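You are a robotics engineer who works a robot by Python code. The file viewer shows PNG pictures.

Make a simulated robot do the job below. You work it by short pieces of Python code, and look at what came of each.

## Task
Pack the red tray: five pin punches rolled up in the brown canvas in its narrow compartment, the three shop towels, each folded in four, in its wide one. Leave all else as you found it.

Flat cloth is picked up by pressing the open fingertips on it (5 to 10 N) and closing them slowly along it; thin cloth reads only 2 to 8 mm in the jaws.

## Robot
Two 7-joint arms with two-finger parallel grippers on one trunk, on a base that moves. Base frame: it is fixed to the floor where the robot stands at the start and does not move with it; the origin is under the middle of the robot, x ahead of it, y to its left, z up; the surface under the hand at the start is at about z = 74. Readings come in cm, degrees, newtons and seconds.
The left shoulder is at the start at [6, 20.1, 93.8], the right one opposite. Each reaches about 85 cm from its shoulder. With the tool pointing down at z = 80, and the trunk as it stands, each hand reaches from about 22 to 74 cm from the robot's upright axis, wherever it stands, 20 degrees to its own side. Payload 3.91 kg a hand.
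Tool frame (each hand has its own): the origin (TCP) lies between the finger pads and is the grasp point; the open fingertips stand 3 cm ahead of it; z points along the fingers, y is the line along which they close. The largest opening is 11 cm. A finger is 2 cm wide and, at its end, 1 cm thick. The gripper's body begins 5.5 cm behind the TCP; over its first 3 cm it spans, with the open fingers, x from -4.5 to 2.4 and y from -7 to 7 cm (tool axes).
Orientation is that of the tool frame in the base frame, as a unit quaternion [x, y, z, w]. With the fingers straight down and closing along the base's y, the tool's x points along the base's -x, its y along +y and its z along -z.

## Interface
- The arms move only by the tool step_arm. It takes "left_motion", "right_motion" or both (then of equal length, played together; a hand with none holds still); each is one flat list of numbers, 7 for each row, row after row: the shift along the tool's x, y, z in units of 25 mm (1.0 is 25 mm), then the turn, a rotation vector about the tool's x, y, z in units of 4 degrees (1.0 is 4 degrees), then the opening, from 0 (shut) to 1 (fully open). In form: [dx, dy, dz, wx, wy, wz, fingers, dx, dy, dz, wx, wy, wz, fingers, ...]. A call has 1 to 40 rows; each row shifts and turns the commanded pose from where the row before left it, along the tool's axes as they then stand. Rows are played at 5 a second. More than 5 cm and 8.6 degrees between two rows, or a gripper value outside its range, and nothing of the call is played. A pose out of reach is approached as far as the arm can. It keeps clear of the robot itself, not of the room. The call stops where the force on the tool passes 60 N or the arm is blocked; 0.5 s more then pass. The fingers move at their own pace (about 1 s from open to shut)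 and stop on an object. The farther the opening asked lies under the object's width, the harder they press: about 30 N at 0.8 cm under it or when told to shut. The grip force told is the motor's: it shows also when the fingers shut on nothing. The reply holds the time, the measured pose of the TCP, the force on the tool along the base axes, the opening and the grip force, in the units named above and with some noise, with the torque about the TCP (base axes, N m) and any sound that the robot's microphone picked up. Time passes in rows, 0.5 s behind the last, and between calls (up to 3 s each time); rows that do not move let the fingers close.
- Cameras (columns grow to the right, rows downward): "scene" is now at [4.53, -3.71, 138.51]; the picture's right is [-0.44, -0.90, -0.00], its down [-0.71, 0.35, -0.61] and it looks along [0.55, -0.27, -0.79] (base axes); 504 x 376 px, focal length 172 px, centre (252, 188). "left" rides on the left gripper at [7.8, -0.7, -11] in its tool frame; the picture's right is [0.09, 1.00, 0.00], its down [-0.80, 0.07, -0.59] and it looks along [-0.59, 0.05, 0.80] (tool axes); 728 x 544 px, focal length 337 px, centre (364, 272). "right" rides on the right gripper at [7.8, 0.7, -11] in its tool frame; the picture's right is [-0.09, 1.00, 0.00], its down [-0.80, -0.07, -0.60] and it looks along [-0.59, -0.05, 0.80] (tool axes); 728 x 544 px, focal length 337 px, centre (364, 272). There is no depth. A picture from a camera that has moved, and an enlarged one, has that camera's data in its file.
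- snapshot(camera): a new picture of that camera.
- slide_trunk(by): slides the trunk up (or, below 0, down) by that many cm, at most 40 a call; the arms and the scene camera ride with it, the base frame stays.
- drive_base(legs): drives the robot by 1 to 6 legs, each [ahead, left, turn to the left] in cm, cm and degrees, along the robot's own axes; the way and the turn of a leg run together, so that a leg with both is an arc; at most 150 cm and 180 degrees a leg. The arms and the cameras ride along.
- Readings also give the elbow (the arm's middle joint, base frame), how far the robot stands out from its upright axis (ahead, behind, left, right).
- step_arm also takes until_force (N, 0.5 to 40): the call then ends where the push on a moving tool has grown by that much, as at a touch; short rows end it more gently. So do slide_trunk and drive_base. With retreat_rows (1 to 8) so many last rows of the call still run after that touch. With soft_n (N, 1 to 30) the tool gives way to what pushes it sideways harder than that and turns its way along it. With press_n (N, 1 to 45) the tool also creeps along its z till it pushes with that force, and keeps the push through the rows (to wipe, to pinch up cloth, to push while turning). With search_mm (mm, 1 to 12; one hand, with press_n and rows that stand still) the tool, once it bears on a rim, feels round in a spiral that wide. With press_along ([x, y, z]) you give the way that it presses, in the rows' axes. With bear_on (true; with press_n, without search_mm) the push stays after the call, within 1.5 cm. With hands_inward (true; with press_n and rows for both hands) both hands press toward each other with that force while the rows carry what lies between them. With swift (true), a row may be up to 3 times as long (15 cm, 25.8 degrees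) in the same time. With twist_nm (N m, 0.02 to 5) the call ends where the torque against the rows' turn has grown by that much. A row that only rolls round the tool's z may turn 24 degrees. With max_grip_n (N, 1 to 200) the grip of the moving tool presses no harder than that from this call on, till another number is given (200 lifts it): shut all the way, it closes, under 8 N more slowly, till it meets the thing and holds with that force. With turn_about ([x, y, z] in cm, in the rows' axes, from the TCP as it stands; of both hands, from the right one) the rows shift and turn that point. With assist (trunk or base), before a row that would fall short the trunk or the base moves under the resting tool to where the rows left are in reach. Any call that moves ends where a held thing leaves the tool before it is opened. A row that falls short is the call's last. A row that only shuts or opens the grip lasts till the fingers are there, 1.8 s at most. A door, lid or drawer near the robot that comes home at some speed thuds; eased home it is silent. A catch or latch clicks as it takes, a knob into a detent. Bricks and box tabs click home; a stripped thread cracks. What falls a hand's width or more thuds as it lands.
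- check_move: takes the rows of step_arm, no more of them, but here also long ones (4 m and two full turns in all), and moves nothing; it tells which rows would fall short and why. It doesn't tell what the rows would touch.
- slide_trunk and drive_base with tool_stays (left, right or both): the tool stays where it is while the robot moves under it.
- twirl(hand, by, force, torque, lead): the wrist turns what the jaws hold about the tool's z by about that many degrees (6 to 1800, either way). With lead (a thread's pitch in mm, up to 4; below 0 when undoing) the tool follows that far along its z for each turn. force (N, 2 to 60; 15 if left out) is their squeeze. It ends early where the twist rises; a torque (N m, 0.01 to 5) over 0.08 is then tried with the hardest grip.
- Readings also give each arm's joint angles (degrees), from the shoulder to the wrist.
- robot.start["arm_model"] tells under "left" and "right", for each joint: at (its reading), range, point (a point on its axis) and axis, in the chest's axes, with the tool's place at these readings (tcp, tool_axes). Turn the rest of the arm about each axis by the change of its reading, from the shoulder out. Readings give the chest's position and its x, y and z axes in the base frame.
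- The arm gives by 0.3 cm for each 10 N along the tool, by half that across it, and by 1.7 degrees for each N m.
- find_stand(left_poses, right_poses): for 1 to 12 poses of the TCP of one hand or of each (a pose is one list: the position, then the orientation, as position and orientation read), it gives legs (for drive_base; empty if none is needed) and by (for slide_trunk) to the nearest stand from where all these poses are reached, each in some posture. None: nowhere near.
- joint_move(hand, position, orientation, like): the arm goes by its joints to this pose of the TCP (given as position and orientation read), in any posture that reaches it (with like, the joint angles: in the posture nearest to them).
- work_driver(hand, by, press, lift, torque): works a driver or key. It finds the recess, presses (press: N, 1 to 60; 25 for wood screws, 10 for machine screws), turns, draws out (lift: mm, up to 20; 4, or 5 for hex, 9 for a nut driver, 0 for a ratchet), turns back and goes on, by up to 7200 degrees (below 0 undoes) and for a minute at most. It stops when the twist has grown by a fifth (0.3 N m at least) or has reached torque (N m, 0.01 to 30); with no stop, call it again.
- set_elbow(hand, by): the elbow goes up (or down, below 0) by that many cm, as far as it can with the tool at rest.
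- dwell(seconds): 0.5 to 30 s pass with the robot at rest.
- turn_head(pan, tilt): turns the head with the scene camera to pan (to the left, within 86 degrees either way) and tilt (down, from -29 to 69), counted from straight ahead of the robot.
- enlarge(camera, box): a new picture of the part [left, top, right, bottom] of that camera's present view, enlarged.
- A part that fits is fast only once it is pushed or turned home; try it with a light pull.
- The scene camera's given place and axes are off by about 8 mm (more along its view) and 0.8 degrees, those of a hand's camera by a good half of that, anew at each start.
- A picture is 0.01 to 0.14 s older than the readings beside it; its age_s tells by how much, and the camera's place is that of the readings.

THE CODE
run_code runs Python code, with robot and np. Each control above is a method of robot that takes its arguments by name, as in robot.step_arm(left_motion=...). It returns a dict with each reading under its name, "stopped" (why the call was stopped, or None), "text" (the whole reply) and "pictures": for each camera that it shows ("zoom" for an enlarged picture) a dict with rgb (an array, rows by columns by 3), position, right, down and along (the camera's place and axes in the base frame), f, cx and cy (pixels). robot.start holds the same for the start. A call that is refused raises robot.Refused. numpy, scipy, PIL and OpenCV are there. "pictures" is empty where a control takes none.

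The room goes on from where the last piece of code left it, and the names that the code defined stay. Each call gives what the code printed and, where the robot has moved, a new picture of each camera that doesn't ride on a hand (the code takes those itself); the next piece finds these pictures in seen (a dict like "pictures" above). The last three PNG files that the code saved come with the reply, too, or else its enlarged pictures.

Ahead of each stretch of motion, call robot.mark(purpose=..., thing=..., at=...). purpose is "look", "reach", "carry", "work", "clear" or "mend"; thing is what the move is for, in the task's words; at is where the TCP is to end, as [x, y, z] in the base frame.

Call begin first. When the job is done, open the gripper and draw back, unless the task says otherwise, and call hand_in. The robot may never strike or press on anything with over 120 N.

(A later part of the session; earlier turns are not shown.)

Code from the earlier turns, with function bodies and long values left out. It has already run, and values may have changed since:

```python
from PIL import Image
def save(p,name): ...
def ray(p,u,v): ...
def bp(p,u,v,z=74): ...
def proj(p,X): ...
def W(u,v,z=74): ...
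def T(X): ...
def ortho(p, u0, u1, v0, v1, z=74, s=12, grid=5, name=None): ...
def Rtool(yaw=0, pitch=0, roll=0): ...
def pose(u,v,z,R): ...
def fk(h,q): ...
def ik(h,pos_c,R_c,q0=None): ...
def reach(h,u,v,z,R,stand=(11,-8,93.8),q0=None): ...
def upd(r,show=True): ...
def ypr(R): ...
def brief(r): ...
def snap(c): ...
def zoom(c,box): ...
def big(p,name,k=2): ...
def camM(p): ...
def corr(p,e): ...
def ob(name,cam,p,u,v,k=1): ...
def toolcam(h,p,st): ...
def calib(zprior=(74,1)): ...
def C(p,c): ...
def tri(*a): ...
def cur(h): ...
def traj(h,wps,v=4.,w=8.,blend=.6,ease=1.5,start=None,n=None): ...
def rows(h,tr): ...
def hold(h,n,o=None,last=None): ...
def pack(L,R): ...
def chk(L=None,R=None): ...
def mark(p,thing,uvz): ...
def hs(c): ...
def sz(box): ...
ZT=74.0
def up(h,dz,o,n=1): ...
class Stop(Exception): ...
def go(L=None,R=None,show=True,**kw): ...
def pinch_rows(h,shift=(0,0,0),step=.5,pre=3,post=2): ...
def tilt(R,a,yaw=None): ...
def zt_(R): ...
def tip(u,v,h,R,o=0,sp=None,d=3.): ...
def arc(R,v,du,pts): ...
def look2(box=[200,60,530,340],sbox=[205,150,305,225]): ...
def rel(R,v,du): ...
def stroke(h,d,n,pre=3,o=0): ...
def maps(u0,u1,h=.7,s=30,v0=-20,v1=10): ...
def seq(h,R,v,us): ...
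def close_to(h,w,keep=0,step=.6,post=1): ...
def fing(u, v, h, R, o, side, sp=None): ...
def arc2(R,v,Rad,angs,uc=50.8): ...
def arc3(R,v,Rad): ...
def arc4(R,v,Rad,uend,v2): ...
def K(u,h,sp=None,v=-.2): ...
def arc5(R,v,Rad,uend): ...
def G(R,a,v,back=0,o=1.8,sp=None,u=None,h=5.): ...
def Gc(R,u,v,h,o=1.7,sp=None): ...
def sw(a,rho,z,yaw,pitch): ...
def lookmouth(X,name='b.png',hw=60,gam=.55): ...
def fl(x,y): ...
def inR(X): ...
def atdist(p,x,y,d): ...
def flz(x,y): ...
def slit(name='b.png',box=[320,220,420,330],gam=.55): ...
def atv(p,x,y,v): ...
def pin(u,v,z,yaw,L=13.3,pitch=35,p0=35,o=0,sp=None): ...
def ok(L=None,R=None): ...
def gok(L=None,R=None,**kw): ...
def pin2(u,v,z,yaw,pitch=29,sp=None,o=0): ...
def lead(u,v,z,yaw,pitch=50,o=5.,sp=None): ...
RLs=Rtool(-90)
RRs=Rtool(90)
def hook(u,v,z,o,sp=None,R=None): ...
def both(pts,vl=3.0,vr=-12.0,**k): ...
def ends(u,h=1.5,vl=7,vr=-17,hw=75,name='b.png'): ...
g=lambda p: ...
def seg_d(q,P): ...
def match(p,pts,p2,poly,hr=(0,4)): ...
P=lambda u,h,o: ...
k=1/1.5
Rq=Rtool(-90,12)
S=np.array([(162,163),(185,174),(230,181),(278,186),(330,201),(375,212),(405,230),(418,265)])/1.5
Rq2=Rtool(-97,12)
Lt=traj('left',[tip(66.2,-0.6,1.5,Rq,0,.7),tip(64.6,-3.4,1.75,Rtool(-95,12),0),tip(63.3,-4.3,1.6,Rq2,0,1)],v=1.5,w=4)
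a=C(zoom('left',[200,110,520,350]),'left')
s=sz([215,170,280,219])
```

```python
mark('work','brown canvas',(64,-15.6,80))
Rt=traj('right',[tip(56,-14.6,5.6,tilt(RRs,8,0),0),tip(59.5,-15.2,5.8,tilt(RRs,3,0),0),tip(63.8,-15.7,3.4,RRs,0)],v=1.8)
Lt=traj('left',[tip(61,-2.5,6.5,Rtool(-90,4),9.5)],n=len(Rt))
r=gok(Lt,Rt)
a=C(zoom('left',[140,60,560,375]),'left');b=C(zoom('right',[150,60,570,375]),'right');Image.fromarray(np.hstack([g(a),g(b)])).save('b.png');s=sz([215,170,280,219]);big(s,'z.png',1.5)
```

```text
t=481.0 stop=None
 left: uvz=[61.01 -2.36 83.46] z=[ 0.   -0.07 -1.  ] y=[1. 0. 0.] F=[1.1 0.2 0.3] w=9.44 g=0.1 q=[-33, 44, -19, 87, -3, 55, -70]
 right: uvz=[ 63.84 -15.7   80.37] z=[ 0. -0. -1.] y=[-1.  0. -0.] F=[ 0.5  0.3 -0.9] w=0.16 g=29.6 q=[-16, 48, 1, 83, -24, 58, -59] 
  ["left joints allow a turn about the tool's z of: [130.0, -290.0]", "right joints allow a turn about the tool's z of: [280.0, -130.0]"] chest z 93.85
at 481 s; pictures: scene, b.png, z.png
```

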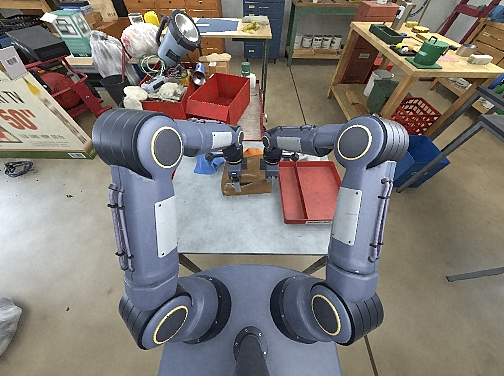

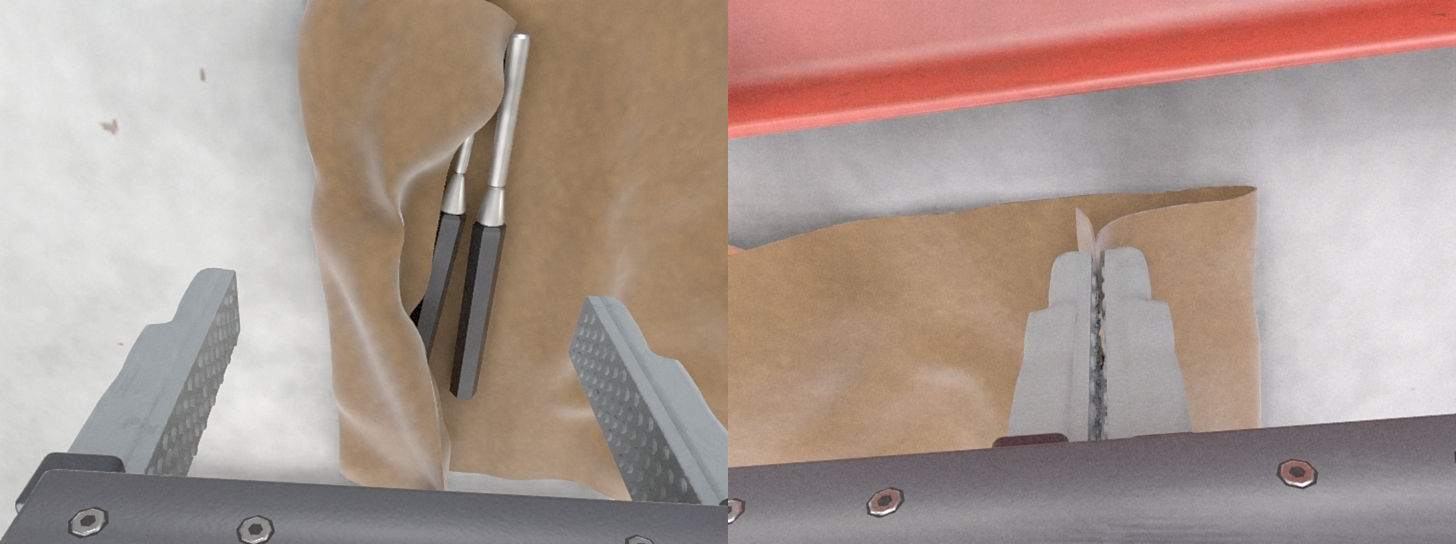

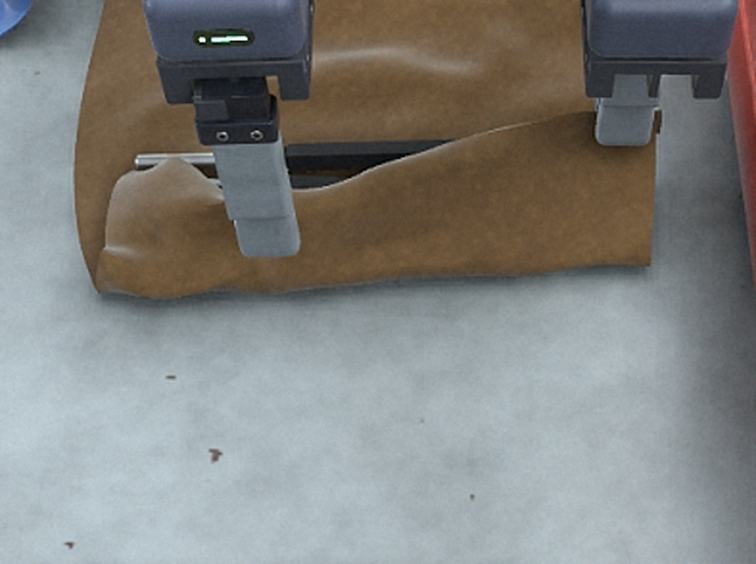

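```python
for x,y in[(305,100),(313,230),(330,350)]: print('bight',T(bp(a,x,y,ZT+.7)).round(2))
print('5th',T(bp(a,490,225,ZT+.7)).round(2),T(bp(a,463,392,ZT+.7)).round(2),'C',T(bp(a,452,213,ZT+.7)).round(2))
mark('work','pin punches',(59.5,-4.2,77.3))
Rq=Rtool(-90,3)
r=gok(traj('left',[tip(61.4,-4.3,3.0,Rq,8.4),tip(61.4,-4.3,0.35,Rq,8.4,1)],v=2),None,until_force=6)
a=C(zoom('left',[140,60,560,375]),'left');Image.fromarray(g(a)).save('b.png');s=sz([215,170,280,219]);big(s,'z.png',1.5)
```

```text
bight [57.56  1.05 74.7 ]
bight [57.82 -3.4  74.7 ]
bight [58.55 -8.94 74.7 ]
5th [64.18 -2.67 74.7 ] [ 64.58 -10.86  74.7 ] C [62.74 -2.32 74.7 ]
t=484.1 stop=None
 left: uvz=[61.42 -4.1  77.34] z=[ 0.   -0.05 -1.  ] y=[ 1. -0.  0.] F=[ 0.7 -0.3  0.5] w=8.44 g=0.1 q=[-32, 52, -18, 87, -3, 48, -69]
 right: uvz=[ 63.81 -15.71  80.39] z=[ 0. -0. -1.] y=[-1.  0. -0.] F=[ 0.5  0.2 -0.9] w=0.16 g=30.0 q=[-16, 48, 1, 83, -24, 58, -59] 
  ["left joints allow a turn about the tool's z of: [140.0, -280.0]"] chest z 93.85
at 484 s; pictures: scene, b.png, z.png
```

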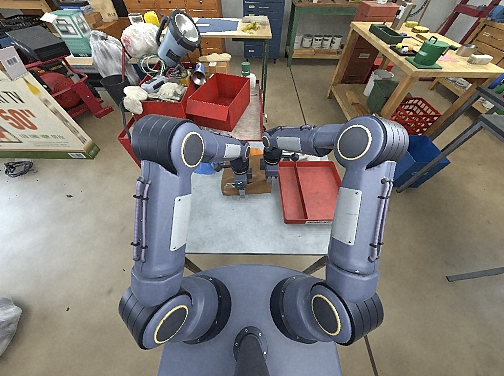

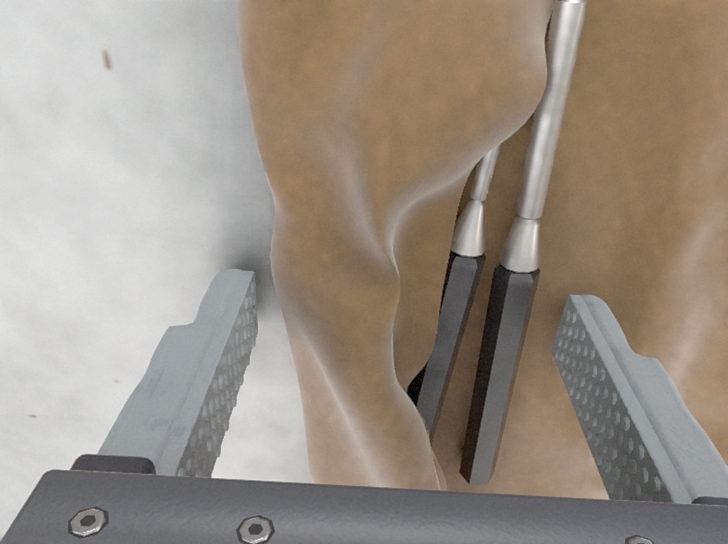

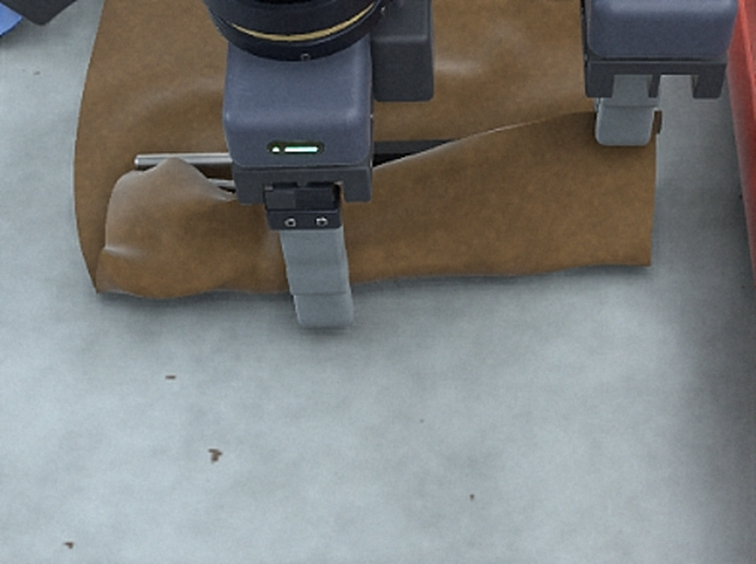

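```python
def squeeze(h,un,v,ht,R,ws):
    return [tip(un+w/2,v,ht,R,w) for w in ws]
Lt=[tip(un+w/2,-4.3,.35,Rq,w) for un,w in[(57.5,7.7),(57.8,6.9),(57.9,6.2),(58,5.5),(58,4.8),(58,4.2),(58,3.7),(58,3.2),(58,2.9),(58,2.9)]]
r=gok(Lt,None,max_grip_n=22)
a=C(zoom('left',[140,0,560,315+30]),'left');b=C(zoom('right',[150,60,570,375]),'right');Image.fromarray(np.hstack([g(a),g(b)]) if a['rgb'].shape==b['rgb'].shape else g(a)).save('b.png');s=sz([215,170,280,219]);big(s,'z.png',1.5)
```

```text
t=486.6 stop=None
 left: uvz=[59.43 -4.13 77.38] z=[-0.   -0.05 -1.  ] y=[ 1. -0. -0.] F=[ 1.8 -0.7 -0.5] w=3.28 g=11.8 q=[-34, 50, -19, 92, -2, 46, -69]
 right: uvz=[ 63.8  -15.71  80.39] z=[ 0. -0. -1.] y=[-1.  0. -0.] F=[ 0.   0.7 -1.1] w=0.16 g=30.2 q=[-16, 48, 1, 83, -24, 58, -59] 
  ["left joints allow a turn about the tool's z of: [140.0, -290.0]"] chest z 93.86
at 487 s; pictures: scene, b.png, z.png
```

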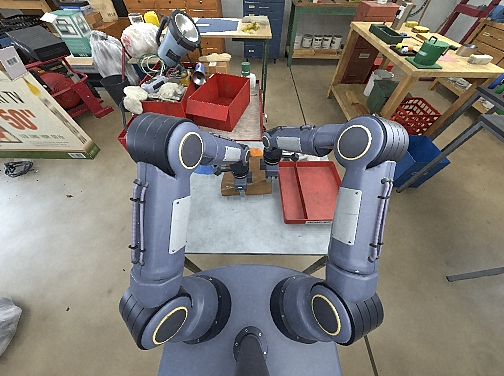

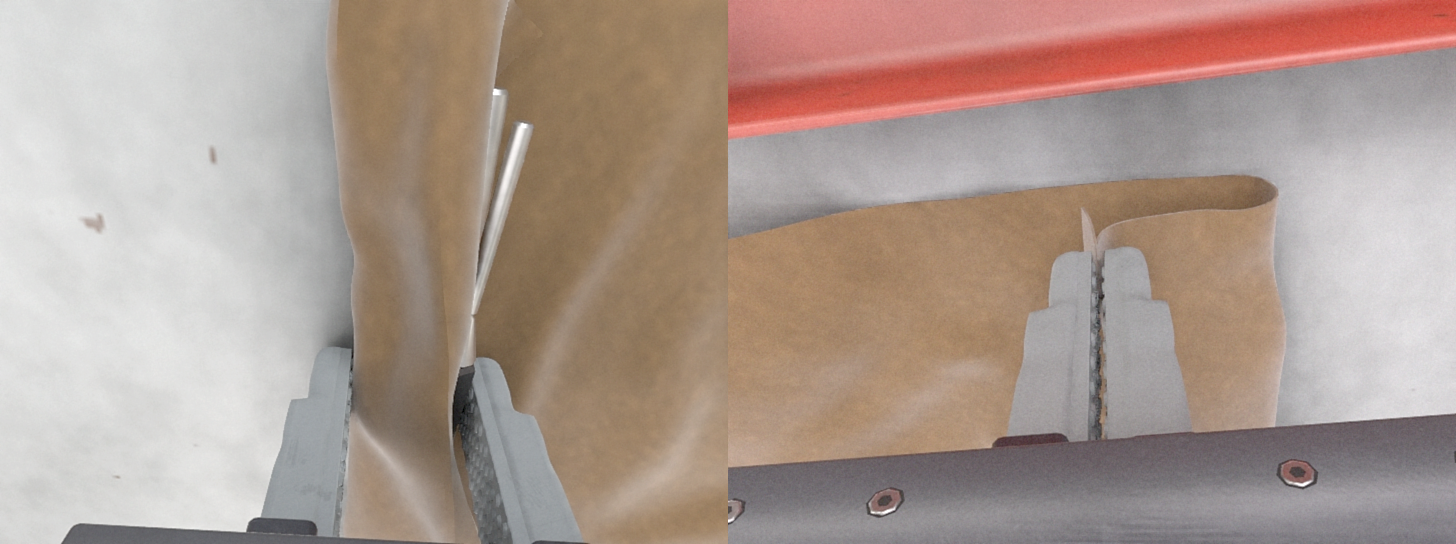

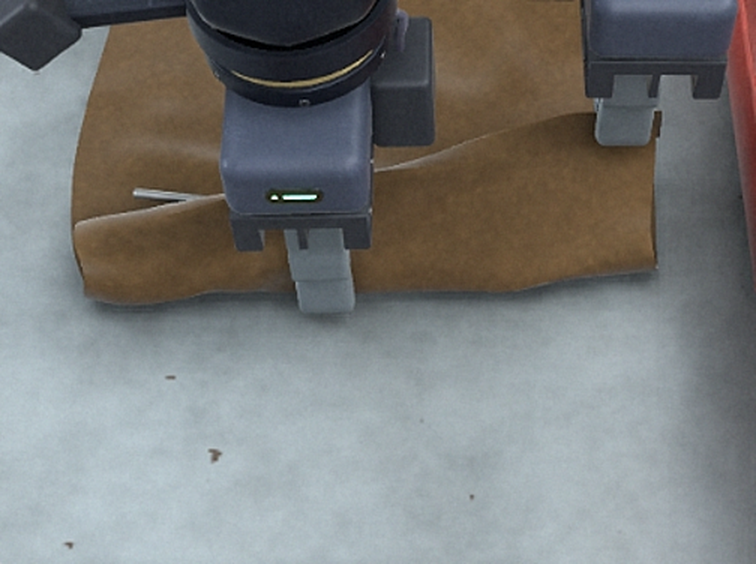

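```python
mark('work','brown canvas',(49.5,-4.2,77.4))
Lt=traj('left',[tip(49.5,-4.3,.4,Rq,2.9)],v=1.3)
Rt=traj('right',[tip(58,-15.7,2.4,RRs,0),tip(52.6,-15.7,.7,RRs,0)],n=len(Lt))
r=gok(Lt,Rt)
a=hs('left');b=hs('right');Image.fromarray(np.hstack([g(a),g(b)])).save('b.png');s=sz([195,150,305,232]);big(s,'z.png',1.5)
```

```text
t=489.0 stop=None
 left: uvz=[49.48 -4.19 77.38] z=[-0.   -0.05 -1.  ] y=[ 1. -0. -0.] F=[ 1.6 -0.5 -0.5] w=3.28 g=11.2 q=[-42, 42, -20, 112, -4, 36, -61]
 right: uvz=[ 52.63 -15.76  77.76] z=[-0.  0. -1.] y=[-1. -0.  0.] F=[ 0.4  0.5 -0.7] w=0.16 g=30.2 q=[-21, 39, -1, 109, -27, 43, -48] 
  ["left joints allow a turn about the tool's z of: [150.0, -170.0]", "right joints allow a turn about the tool's z of: [140.0, -150.0]"] chest z 93.86
at 489 s; pictures: scene, b.png, z.png
```

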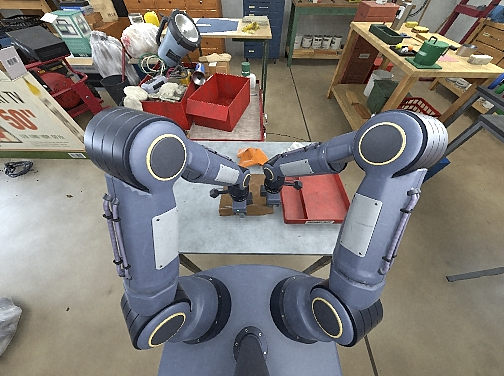

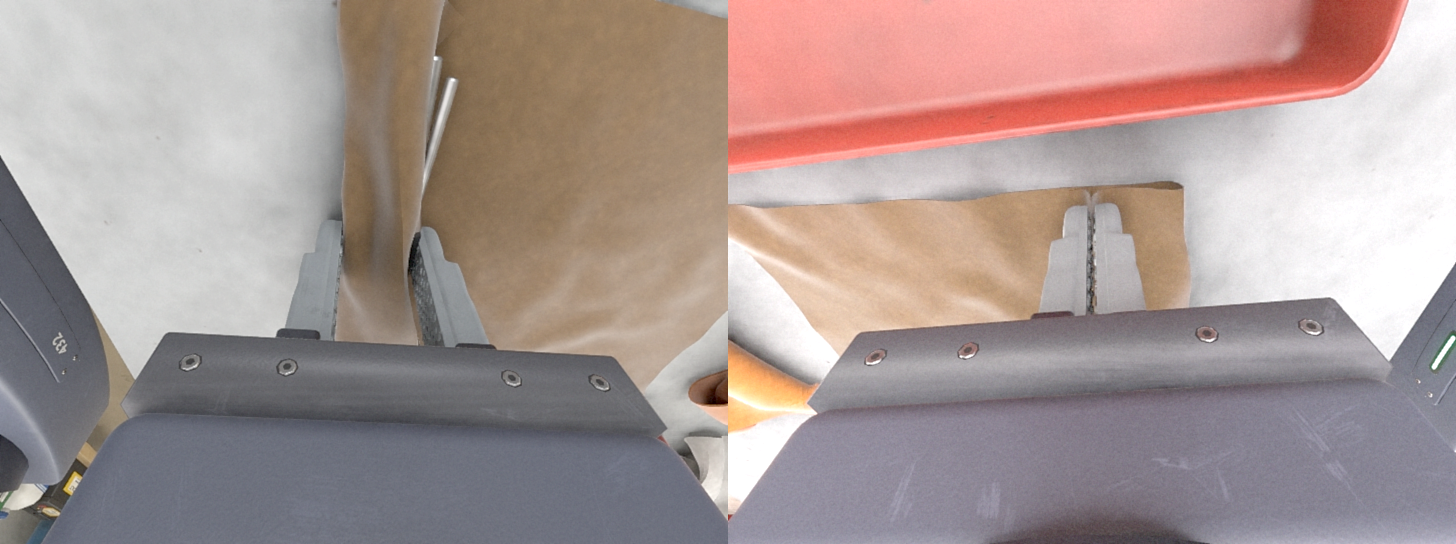

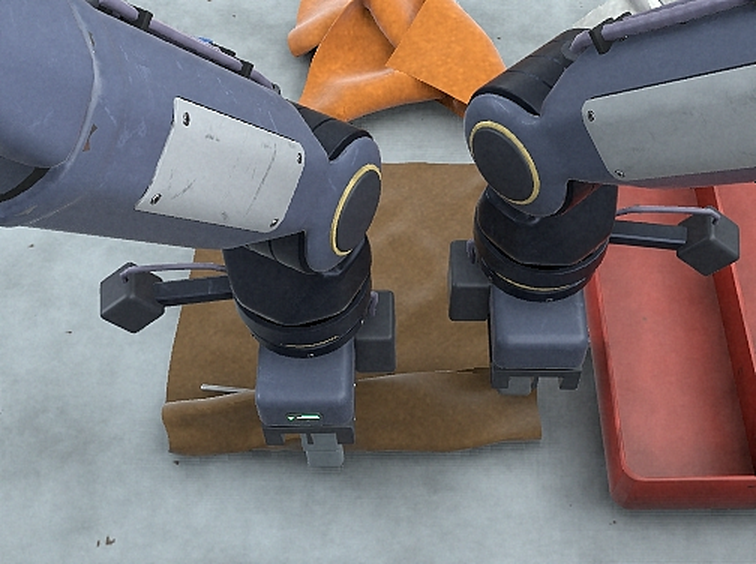

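```python
print(T(bp(s,400/1.5,163/1.5,ZT+.1)).round(2),T(bp(s,460/1.5,164/1.5,ZT+.1)).round(2))
mark('clear','brown canvas',(52,0,83))
pl,Rl=cur('left');pr,Rr=cur('right')
r=go([(pl+[0,0,.01*i],Rl,w) for i,w in enumerate((3.5,3.8,4.1,4.3,4.3))],[(pr+[0,0,.05*i],Rr,w) for i,w in enumerate((.6,1.2,1.8,2.0,2.0))],show=False)
mark('reach','brown canvas',(66,1.5,82))
Lt=traj('left',[tip(49.5,-4.2,4.2,Rq,4.3,1.5),tip(56,2,6.0,RLs,3.2)],v=3)
Rt=traj('right',[tip(52.7,-15.7,4.2,RRs,2.2,1.5),tip(56.5,-12.5,6.0,RRs,3.2)],v=3,n=len(Lt))
r=gok(Lt,Rt)
a=hs('left');b=hs('right');Image.fromarray(np.hstack([g(a),g(b)])).save('b.png');s=sz([205,170,295,237]);big(s,'z.png',1.5)
A_=ortho(a,44,76,-8,10,z=ZT+.1,s=20,grid=2);B_=ortho(b,44,76,-20,-2,z=ZT+.1,s=20,grid=2);Image.fromarray(np.hstack([A_,B_])).save('a.png')
```

```text
[70.59 -8.68 74.1 ] [ 70.55 -12.95  74.1 ]
t=494.1 stop=None
 left: uvz=[55.94  2.01 83.04] z=[ 0. -0. -1.] y=[ 1. -0.  0.] F=[ 0.8 -0.3  0.5] w=3.32 g=0.2 q=[-36, 37, -24, 101, -6, 50, -70]
 right: uvz=[ 56.47 -12.45  82.99] z=[-0. -0. -1.] y=[-1.  0.  0.] F=[ 0.7 -0.  -1. ] w=3.08 g=0.1 q=[-24, 39, 0, 96, -23, 55, -51] 
  ["left joints allow a turn about the tool's z of: [140.0, -300.0]", "right joints allow a turn about the tool's z of: [290.0, -140.0]"] chest z 93.83
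at 494 s; pictures: scene, b.png, z.png, a.png
```

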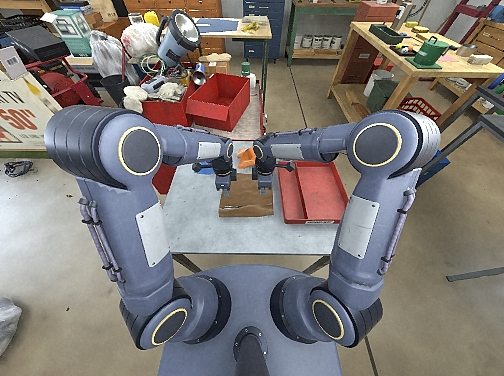

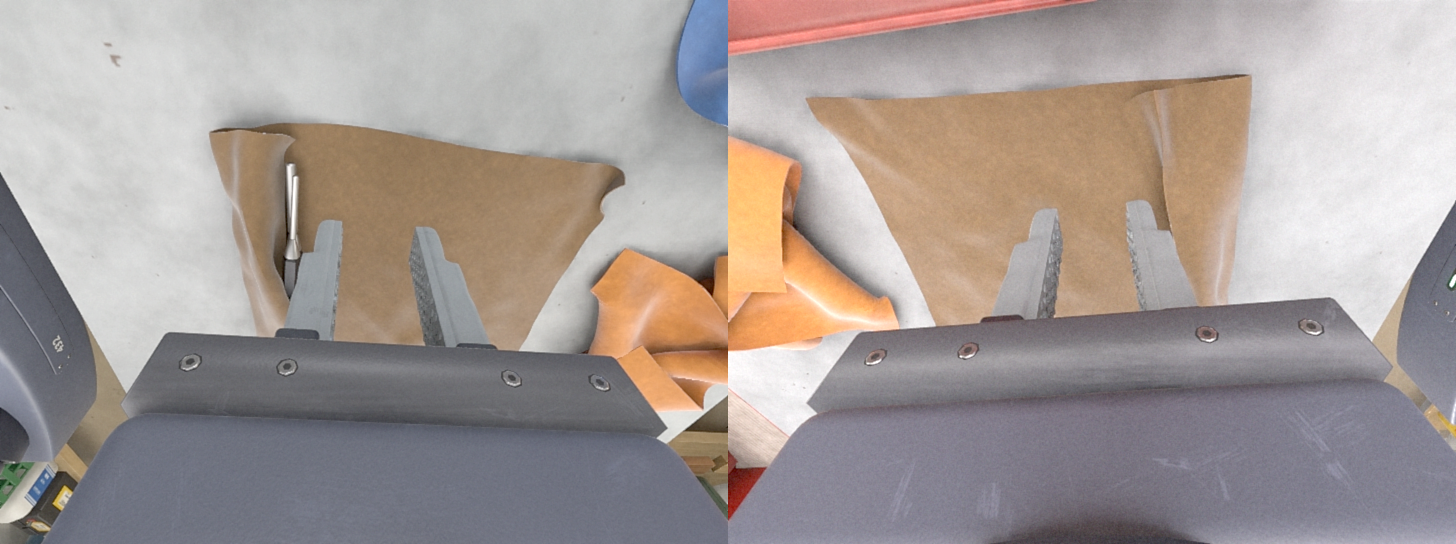

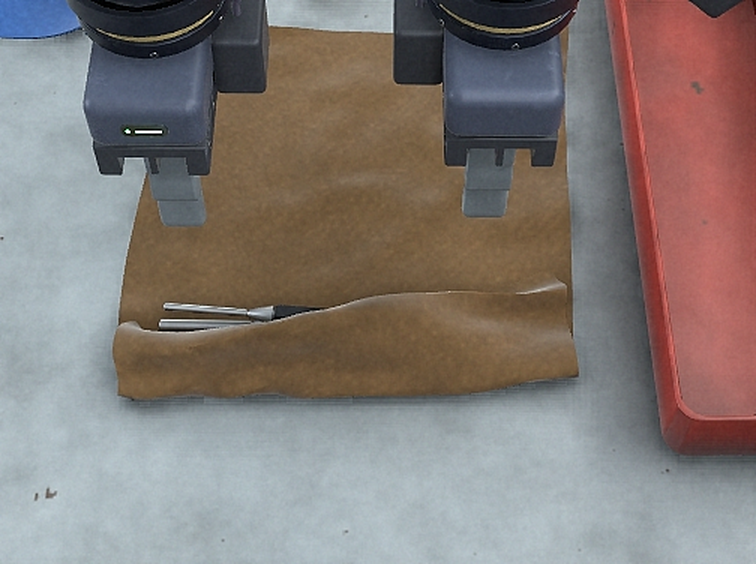

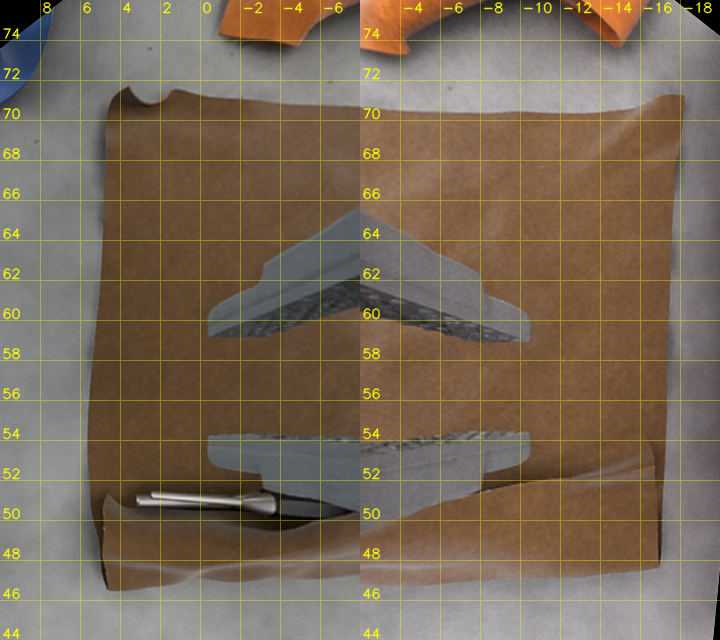

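```python
mark('reach','brown canvas',(69.4,0.2,77.2))
Lt=traj('left',[tip(68.8,0.3,3.2,RLs,2.7),tip(69.4,0.2,0.3,RLs,2.7,1.2)],v=4)
Rt=traj('right',[tip(68.3,-13.2,3.2,RRs,2.7),tip(68.85,-13.3,0.3,RRs,2.7,1.2)],n=len(Lt))
r=gok(Lt,Rt,show=False)
a=C(zoom('left',[240,120,500,315]),'left');b=C(zoom('right',[240,120,500,315]),'right');Image.fromarray(np.hstack([g(a),g(b)])).save('a.png')
mark('work','brown canvas',(68.8,0.2,77.1))
r=go(pinch_rows('left',(-.6,0,0),step=.6,pre=2),pinch_rows('right',(-.6,0,0),step=.6,pre=2),press_n=6,max_grip_n=200)
a=C(zoom('left',[240,120,500,315]),'left');b=C(zoom('right',[240,120,500,315]),'right');Image.fromarray(np.hstack([g(a),g(b)])).save('b.png')
```

```text
t=498.2 stop=None
 left: uvz=[68.85  0.2  77.11] z=[ 0.01 -0.   -1.  ] y=[1.   0.   0.01] F=[ 1.8 -1.3  5.9] w=0.2 g=29.9 q=[-25, 59, -21, 70, -2, 57, -76]
 right: uvz=[ 68.33 -13.26  77.11] z=[ 0.01  0.01 -1.  ] y=[-1.   -0.01 -0.01] F=[2.  1.2 4.8] w=0.16 g=28.1 q=[-16, 58, 1, 70, -23, 60, -61] 
  ["left joints allow a turn about the tool's z of: [120.0, -280.0]", "right joints allow a turn about the tool's z of: [270.0, -130.0]"] chest z 93.83
at 498 s; pictures: scene, a.png, b.png
```

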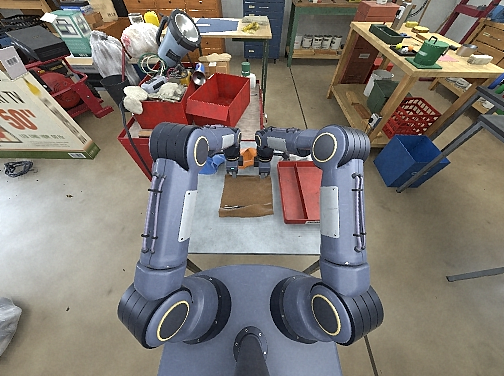

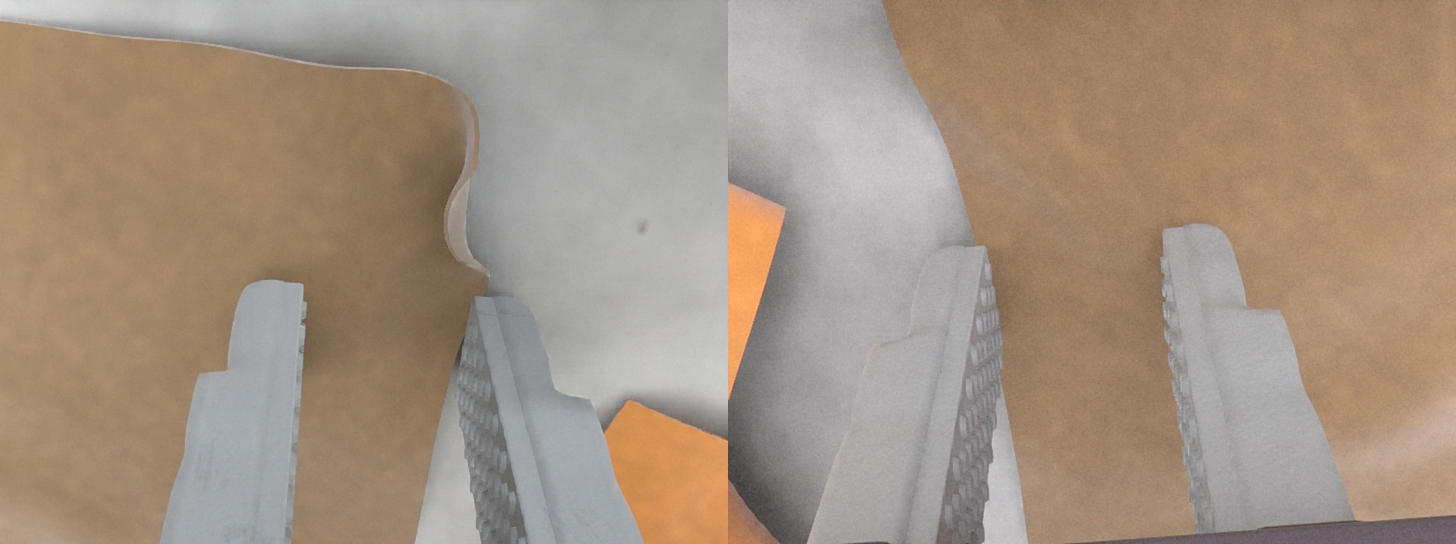

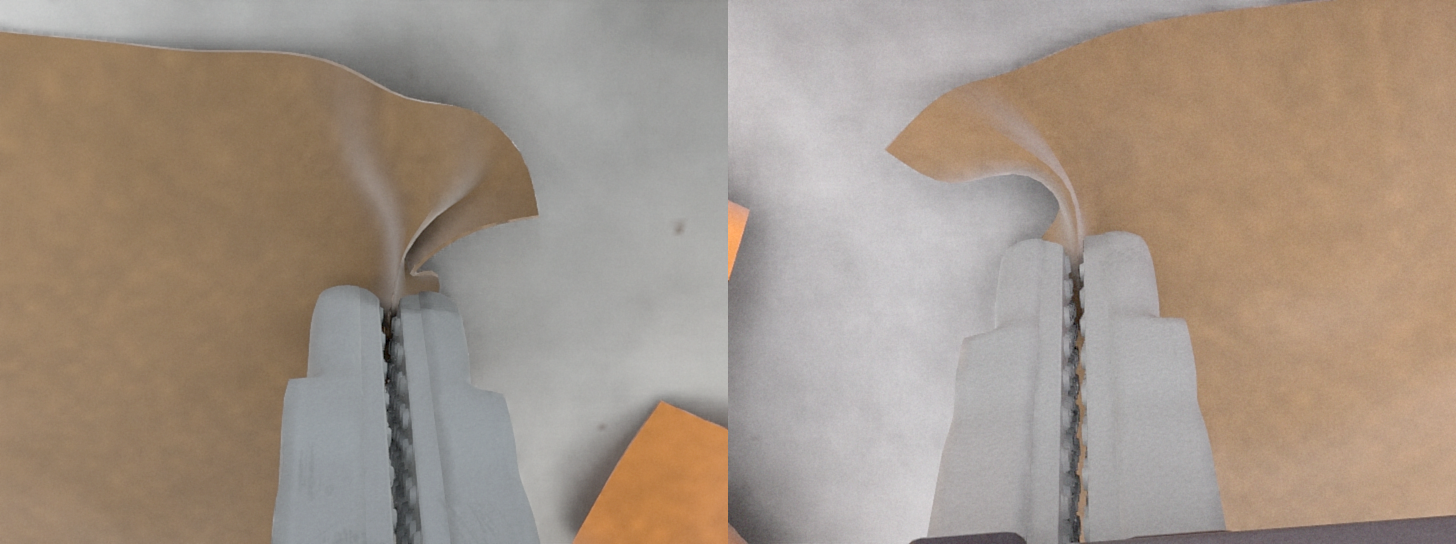

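```python
def arcp(c,r,ang): return c[0]+r*np.cos(np.radians(ang)),c[1]+r*np.sin(np.radians(ang))
def tailarc(R,v0,dr):
    o=[]
    for c,r_,an,dv,a_ in[((52.3,.3),15.5,10,0,0),((52.3,.3),15.2,35,.2,0),((52.3,.3),15.1,62,.6,0),((52.3,.3),15.0,86,1.0,0),((52,2.3),13.0,108,1.3,-2),((52,2.3),12.9,130,1.5,-5)]:
        u,h=arcp(c,r_+dr,an);o.append(tip(u,v0+dv,h,tilt(R,a_,0),0))
    return o
Lt=traj('left',tailarc(RLs,.2,.5),v=2.6);Rt=traj('right',tailarc(RRs,-13.3,0),n=len(Lt))
mark('work','brown canvas',Lt[-1][0])
r=gok(Lt,Rt)
P=ends(50.5,h=1.5,vl=5,vr=-17,hw=80);s=sz([205,170,295,237]);big(s,'z.png',1.5)
```

```text
t=501.6 stop=None
 left: uvz=[43.63  1.65 89.47] z=[-0.09 -0.   -1.  ] y=[ 1.    0.   -0.09] F=[0.4 0.1 0.6] w=0.2 g=30.0 q=[-48, 18, -23, 116, -10, 62, -58]
 right: uvz=[ 43.92 -11.68  89.09] z=[-0.09 -0.   -1.  ] y=[-1.    0.    0.09] F=[ 0.4  0.5 -0.5] w=0.16 g=29.0 q=[-30, 23, 6, 111, -17, 63, -42] 
  ["left joints allow a turn about the tool's z of: [120.0, -300.0]", "right joints allow a turn about the tool's z of: [280.0, -180.0]"] chest z 93.79
at 502 s; pictures: scene, b.png, z.png
```

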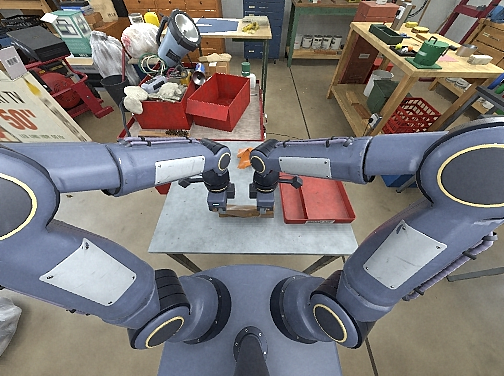

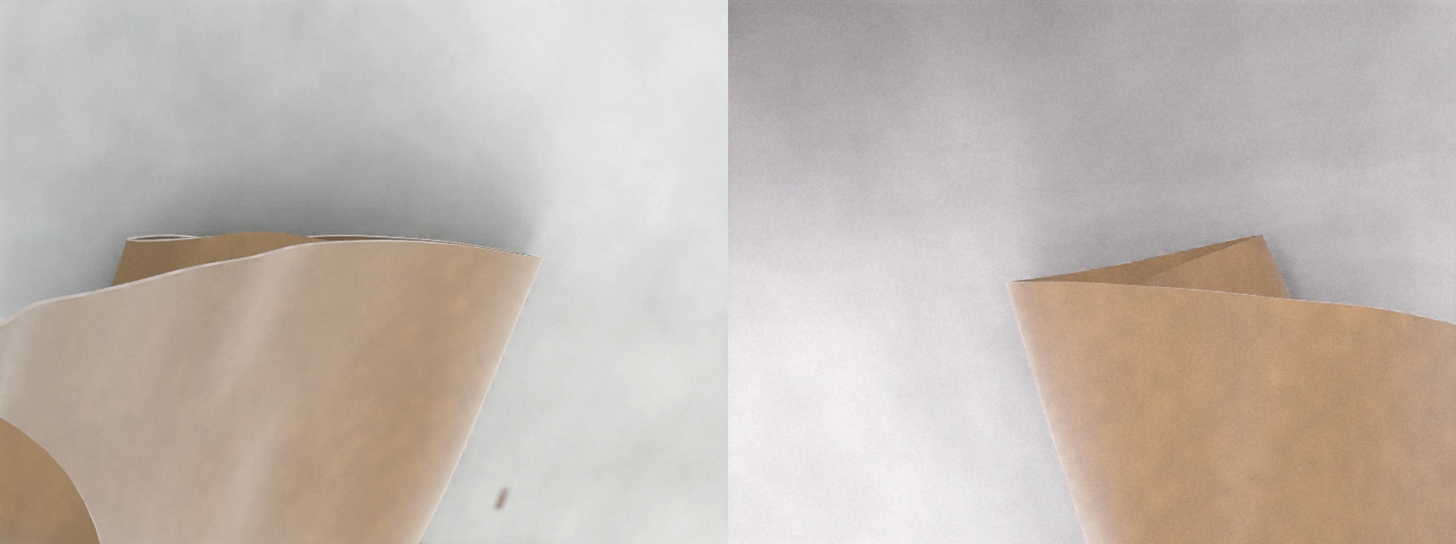

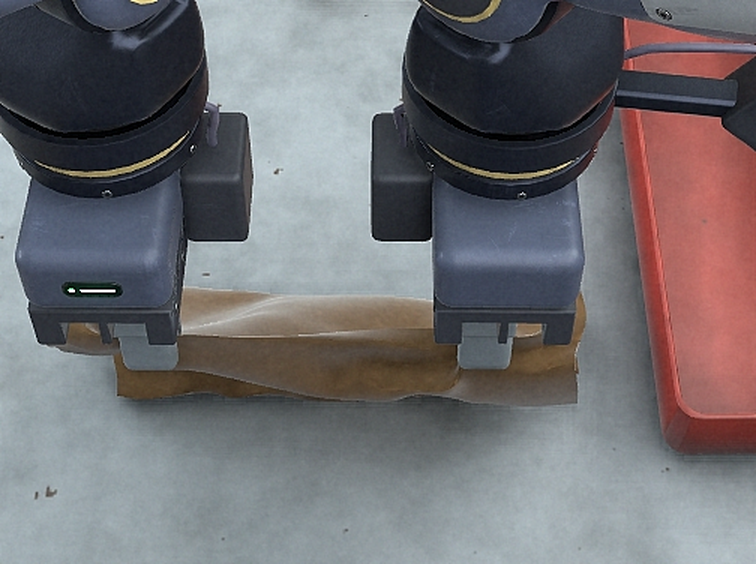

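```python
for h in (.7,1.4): print(h,'L far',T(bp(P[0],540,258,ZT+h)).round(2),T(bp(P[0],420,540,ZT+h)).round(2),'L near',T(bp(P[0],127,238,ZT+h)).round(2),'R far',T(bp(P[1],280,283,ZT+h)).round(2),T(bp(P[1],358,540,ZT+h)).round(2),'R near',T(bp(P[1],534,236,ZT+h)).round(2))
a=hs('left');b=hs('right');Image.fromarray(np.hstack([g(a),g(b)])).save('b.png')
```

```text
0.7 L far [53.23  5.36 74.7 ] [52.92  0.78 74.7 ] L near [46.95  4.98 74.7 ] R far [ 51.91 -16.95  74.7 ] [ 51.99 -13.39  74.7 ] R near [ 48.22 -17.12  74.7 ]
1.4 L far [52.96  5.49 75.4 ] [52.66  1.03 75.4 ] L near [46.85  5.12 75.4 ] R far [ 51.71 -17.01  75.4 ] [ 51.78 -13.55  75.4 ] R near [ 48.12 -17.18  75.4 ]
at 502 s; pictures: b.png
```

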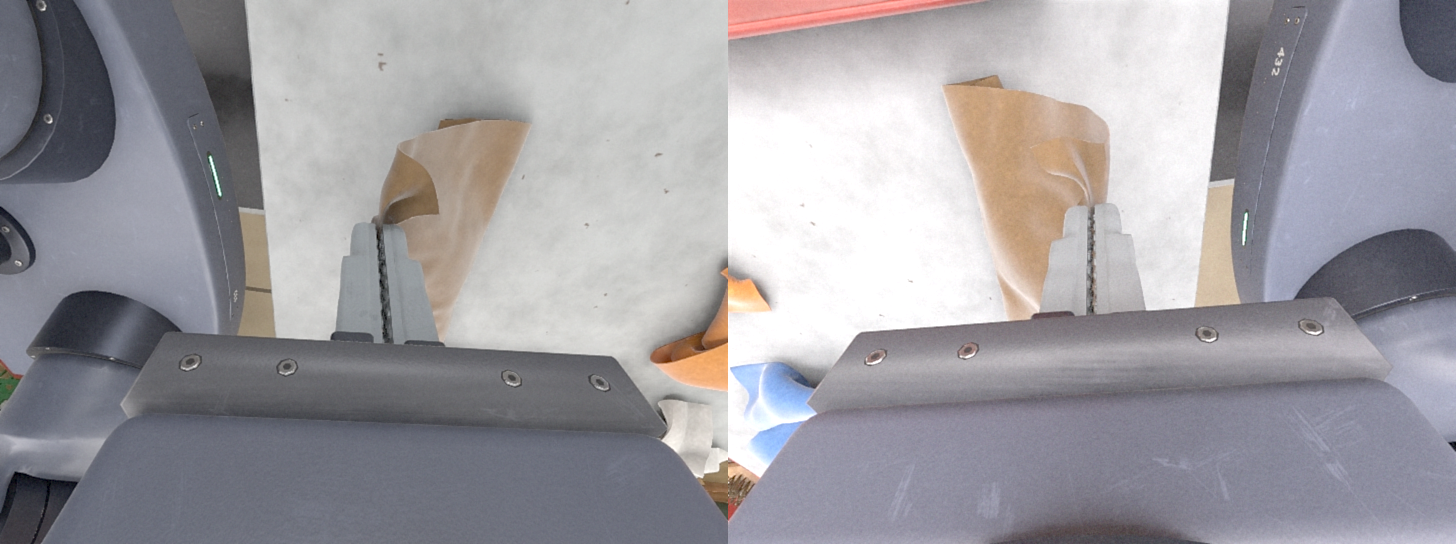

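```python
Lt=traj('left',[tip(40.2,1.8,10.2,tilt(RLs,-9,0),0),tip(37.6,1.8,6.8,tilt(RLs,-14,0),0)],v=1.6)
Rt=traj('right',[tip(41.0,-11.7,10.0,tilt(RRs,-9,0),0),tip(38.9,-11.7,6.6,tilt(RRs,-14,0),0)],n=len(Lt))
mark('work','brown canvas',Lt[-1][0])
r=gok(Lt,Rt)
P=ends(49.5,h=1.5,vl=3,vr=-15,hw=100);s=sz([205,180,295,247]);big(s,'z.png',1.5)
```

```text
t=503.9 stop=None
 left: uvz=[38.41  1.77 83.7 ] z=[-0.25  0.   -0.97] y=[ 0.97 -0.   -0.25] F=[ 1.5 -1.8  0.1] w=0.2 g=29.7 q=[-46, 23, -23, 125, -4, 55, -61]
 right: uvz=[ 39.73 -11.64  83.51] z=[-0.25  0.   -0.97] y=[-0.97  0.    0.25] F=[ 0.5  1.9 -0.4] w=0.16 g=28.3 q=[-28, 29, 7, 118, -13, 57, -43] 
  ["left joints allow a turn about the tool's z of: [180.0, -300.0]", "right joints allow a turn about the tool's z of: [280.0, -180.0]"] chest z 93.83
at 504 s; pictures: scene, b.png, z.png
```

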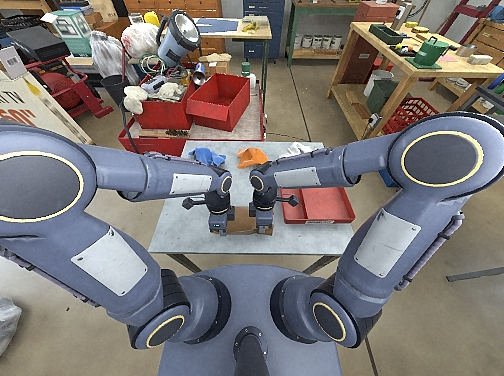

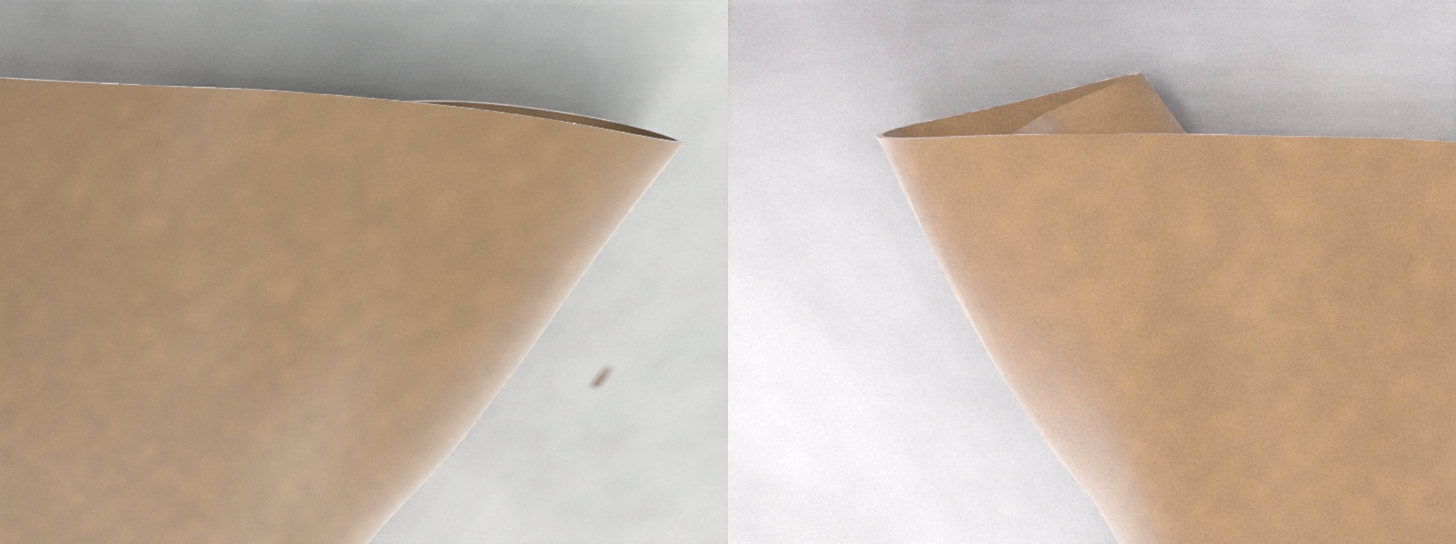

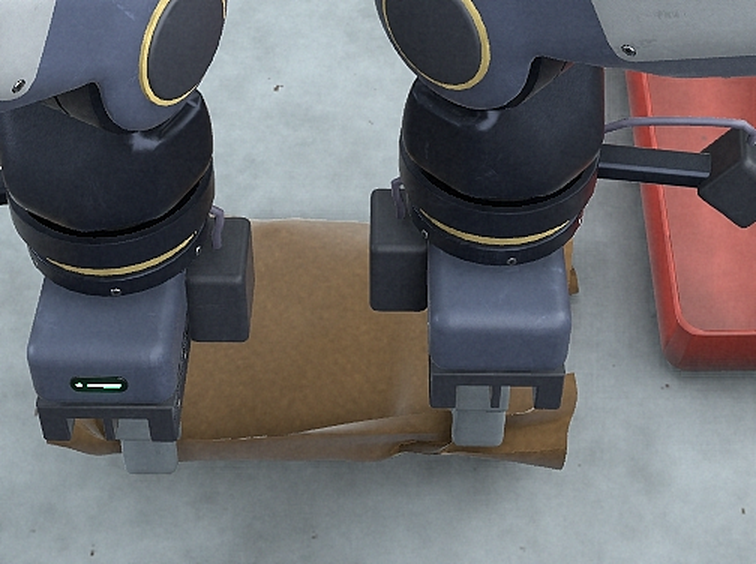

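```python
for h in (.7,1.4): print(h,'L far',T(bp(P[0],682,141,ZT+h)).round(2),T(bp(P[0],372,540,ZT+h)).round(2),'R far',T(bp(P[1],150,135,ZT+h)).round(2),T(bp(P[1],390,540,ZT+h)).round(2),'R near',T(bp(P[1],414,73,ZT+h)).round(2),'scene',T(bp(s,300/1.5,220/1.5,ZT+h+1)).round(2))
```

```text
0.7 L far [52.75  5.29 74.7 ] [52.25 -1.94 74.7 ] R far [ 51.38 -16.91  74.7 ] [ 51.36 -10.92  74.7 ] R near [ 48.06 -17.16  74.7 ] scene [51.52 -3.39 75.7 ]
1.4 L far [52.3   5.45 75.4 ] [51.82 -1.53 75.4 ] R far [ 51.04 -16.99  75.4 ] [ 51.03 -11.21  75.4 ] R near [ 47.85 -17.24  75.4 ] scene [51.12 -3.43 76.4 ]
at 504 s; pictures: none, as the robot has not moved
```

```python
Lt=traj('left',[tip(37.4,1.8,1.8,tilt(RLs,-14,0),0)],v=1.6)
Rt=traj('right',[tip(38.6,-11.7,1.8,tilt(RRs,-14,0),0)],n=len(Lt))
Lt+=hold('left',3,2.8,Lt[-1]);Rt+=hold('right',3,2.8,Rt[-1])
r=gok(Lt,Rt,show=False)
mark('reach','canvas roll',(49.5,-3,78))
Lt=traj('left',[tip(37.2,1.8,6,tilt(RLs,-14,0),3.0,2),tip(49.4,-1.8,6.5,RLs,6.2)],v=3.5)
Rt=traj('right',[tip(38.4,-11.7,6,tilt(RRs,-14,0),3.0,2),tip(49.6,-17,10,RRs,5)],n=len(Lt))
r=gok(Lt,Rt)
a=hs('left');b=hs('right');Image.fromarray(np.hstack([g(a),g(b)])).save('b.png');s=sz([205,180,295,247]);big(s,'z.png',1.5)
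A_=ortho(a,32,56,-10,10,z=ZT+1.4,s=24,grid=2);B_=ortho(b,32,56,-20,0,z=ZT+1.4,s=24,grid=2);Image.fromarray(np.hstack([A_,B_])).save('a.png')
```

```text
t=508.2 stop=None
 left: uvz=[49.45 -1.8  83.58] z=[ 0.   -0.01 -1.  ] y=[ 1. -0.  0.] F=[ 0.3  0.2 -0.1] w=6.28 g=0.0 q=[-46, 32, -24, 111, -8, 47, -60]
 right: uvz=[ 49.54 -17.07  87.07] z=[-0.  0. -1.] y=[-1.  0.  0.] F=[ 0.1  0.2 -0.7] w=4.88 g=0.2 q=[-22, 23, 3, 111, -23, 57, -50] 
  ["left joints allow a turn about the tool's z of: [160.0, -290.0]", "right joints allow a turn about the tool's z of: [290.0, -160.0]"] chest z 93.85
at 508 s; pictures: scene, b.png, z.png, a.png
```

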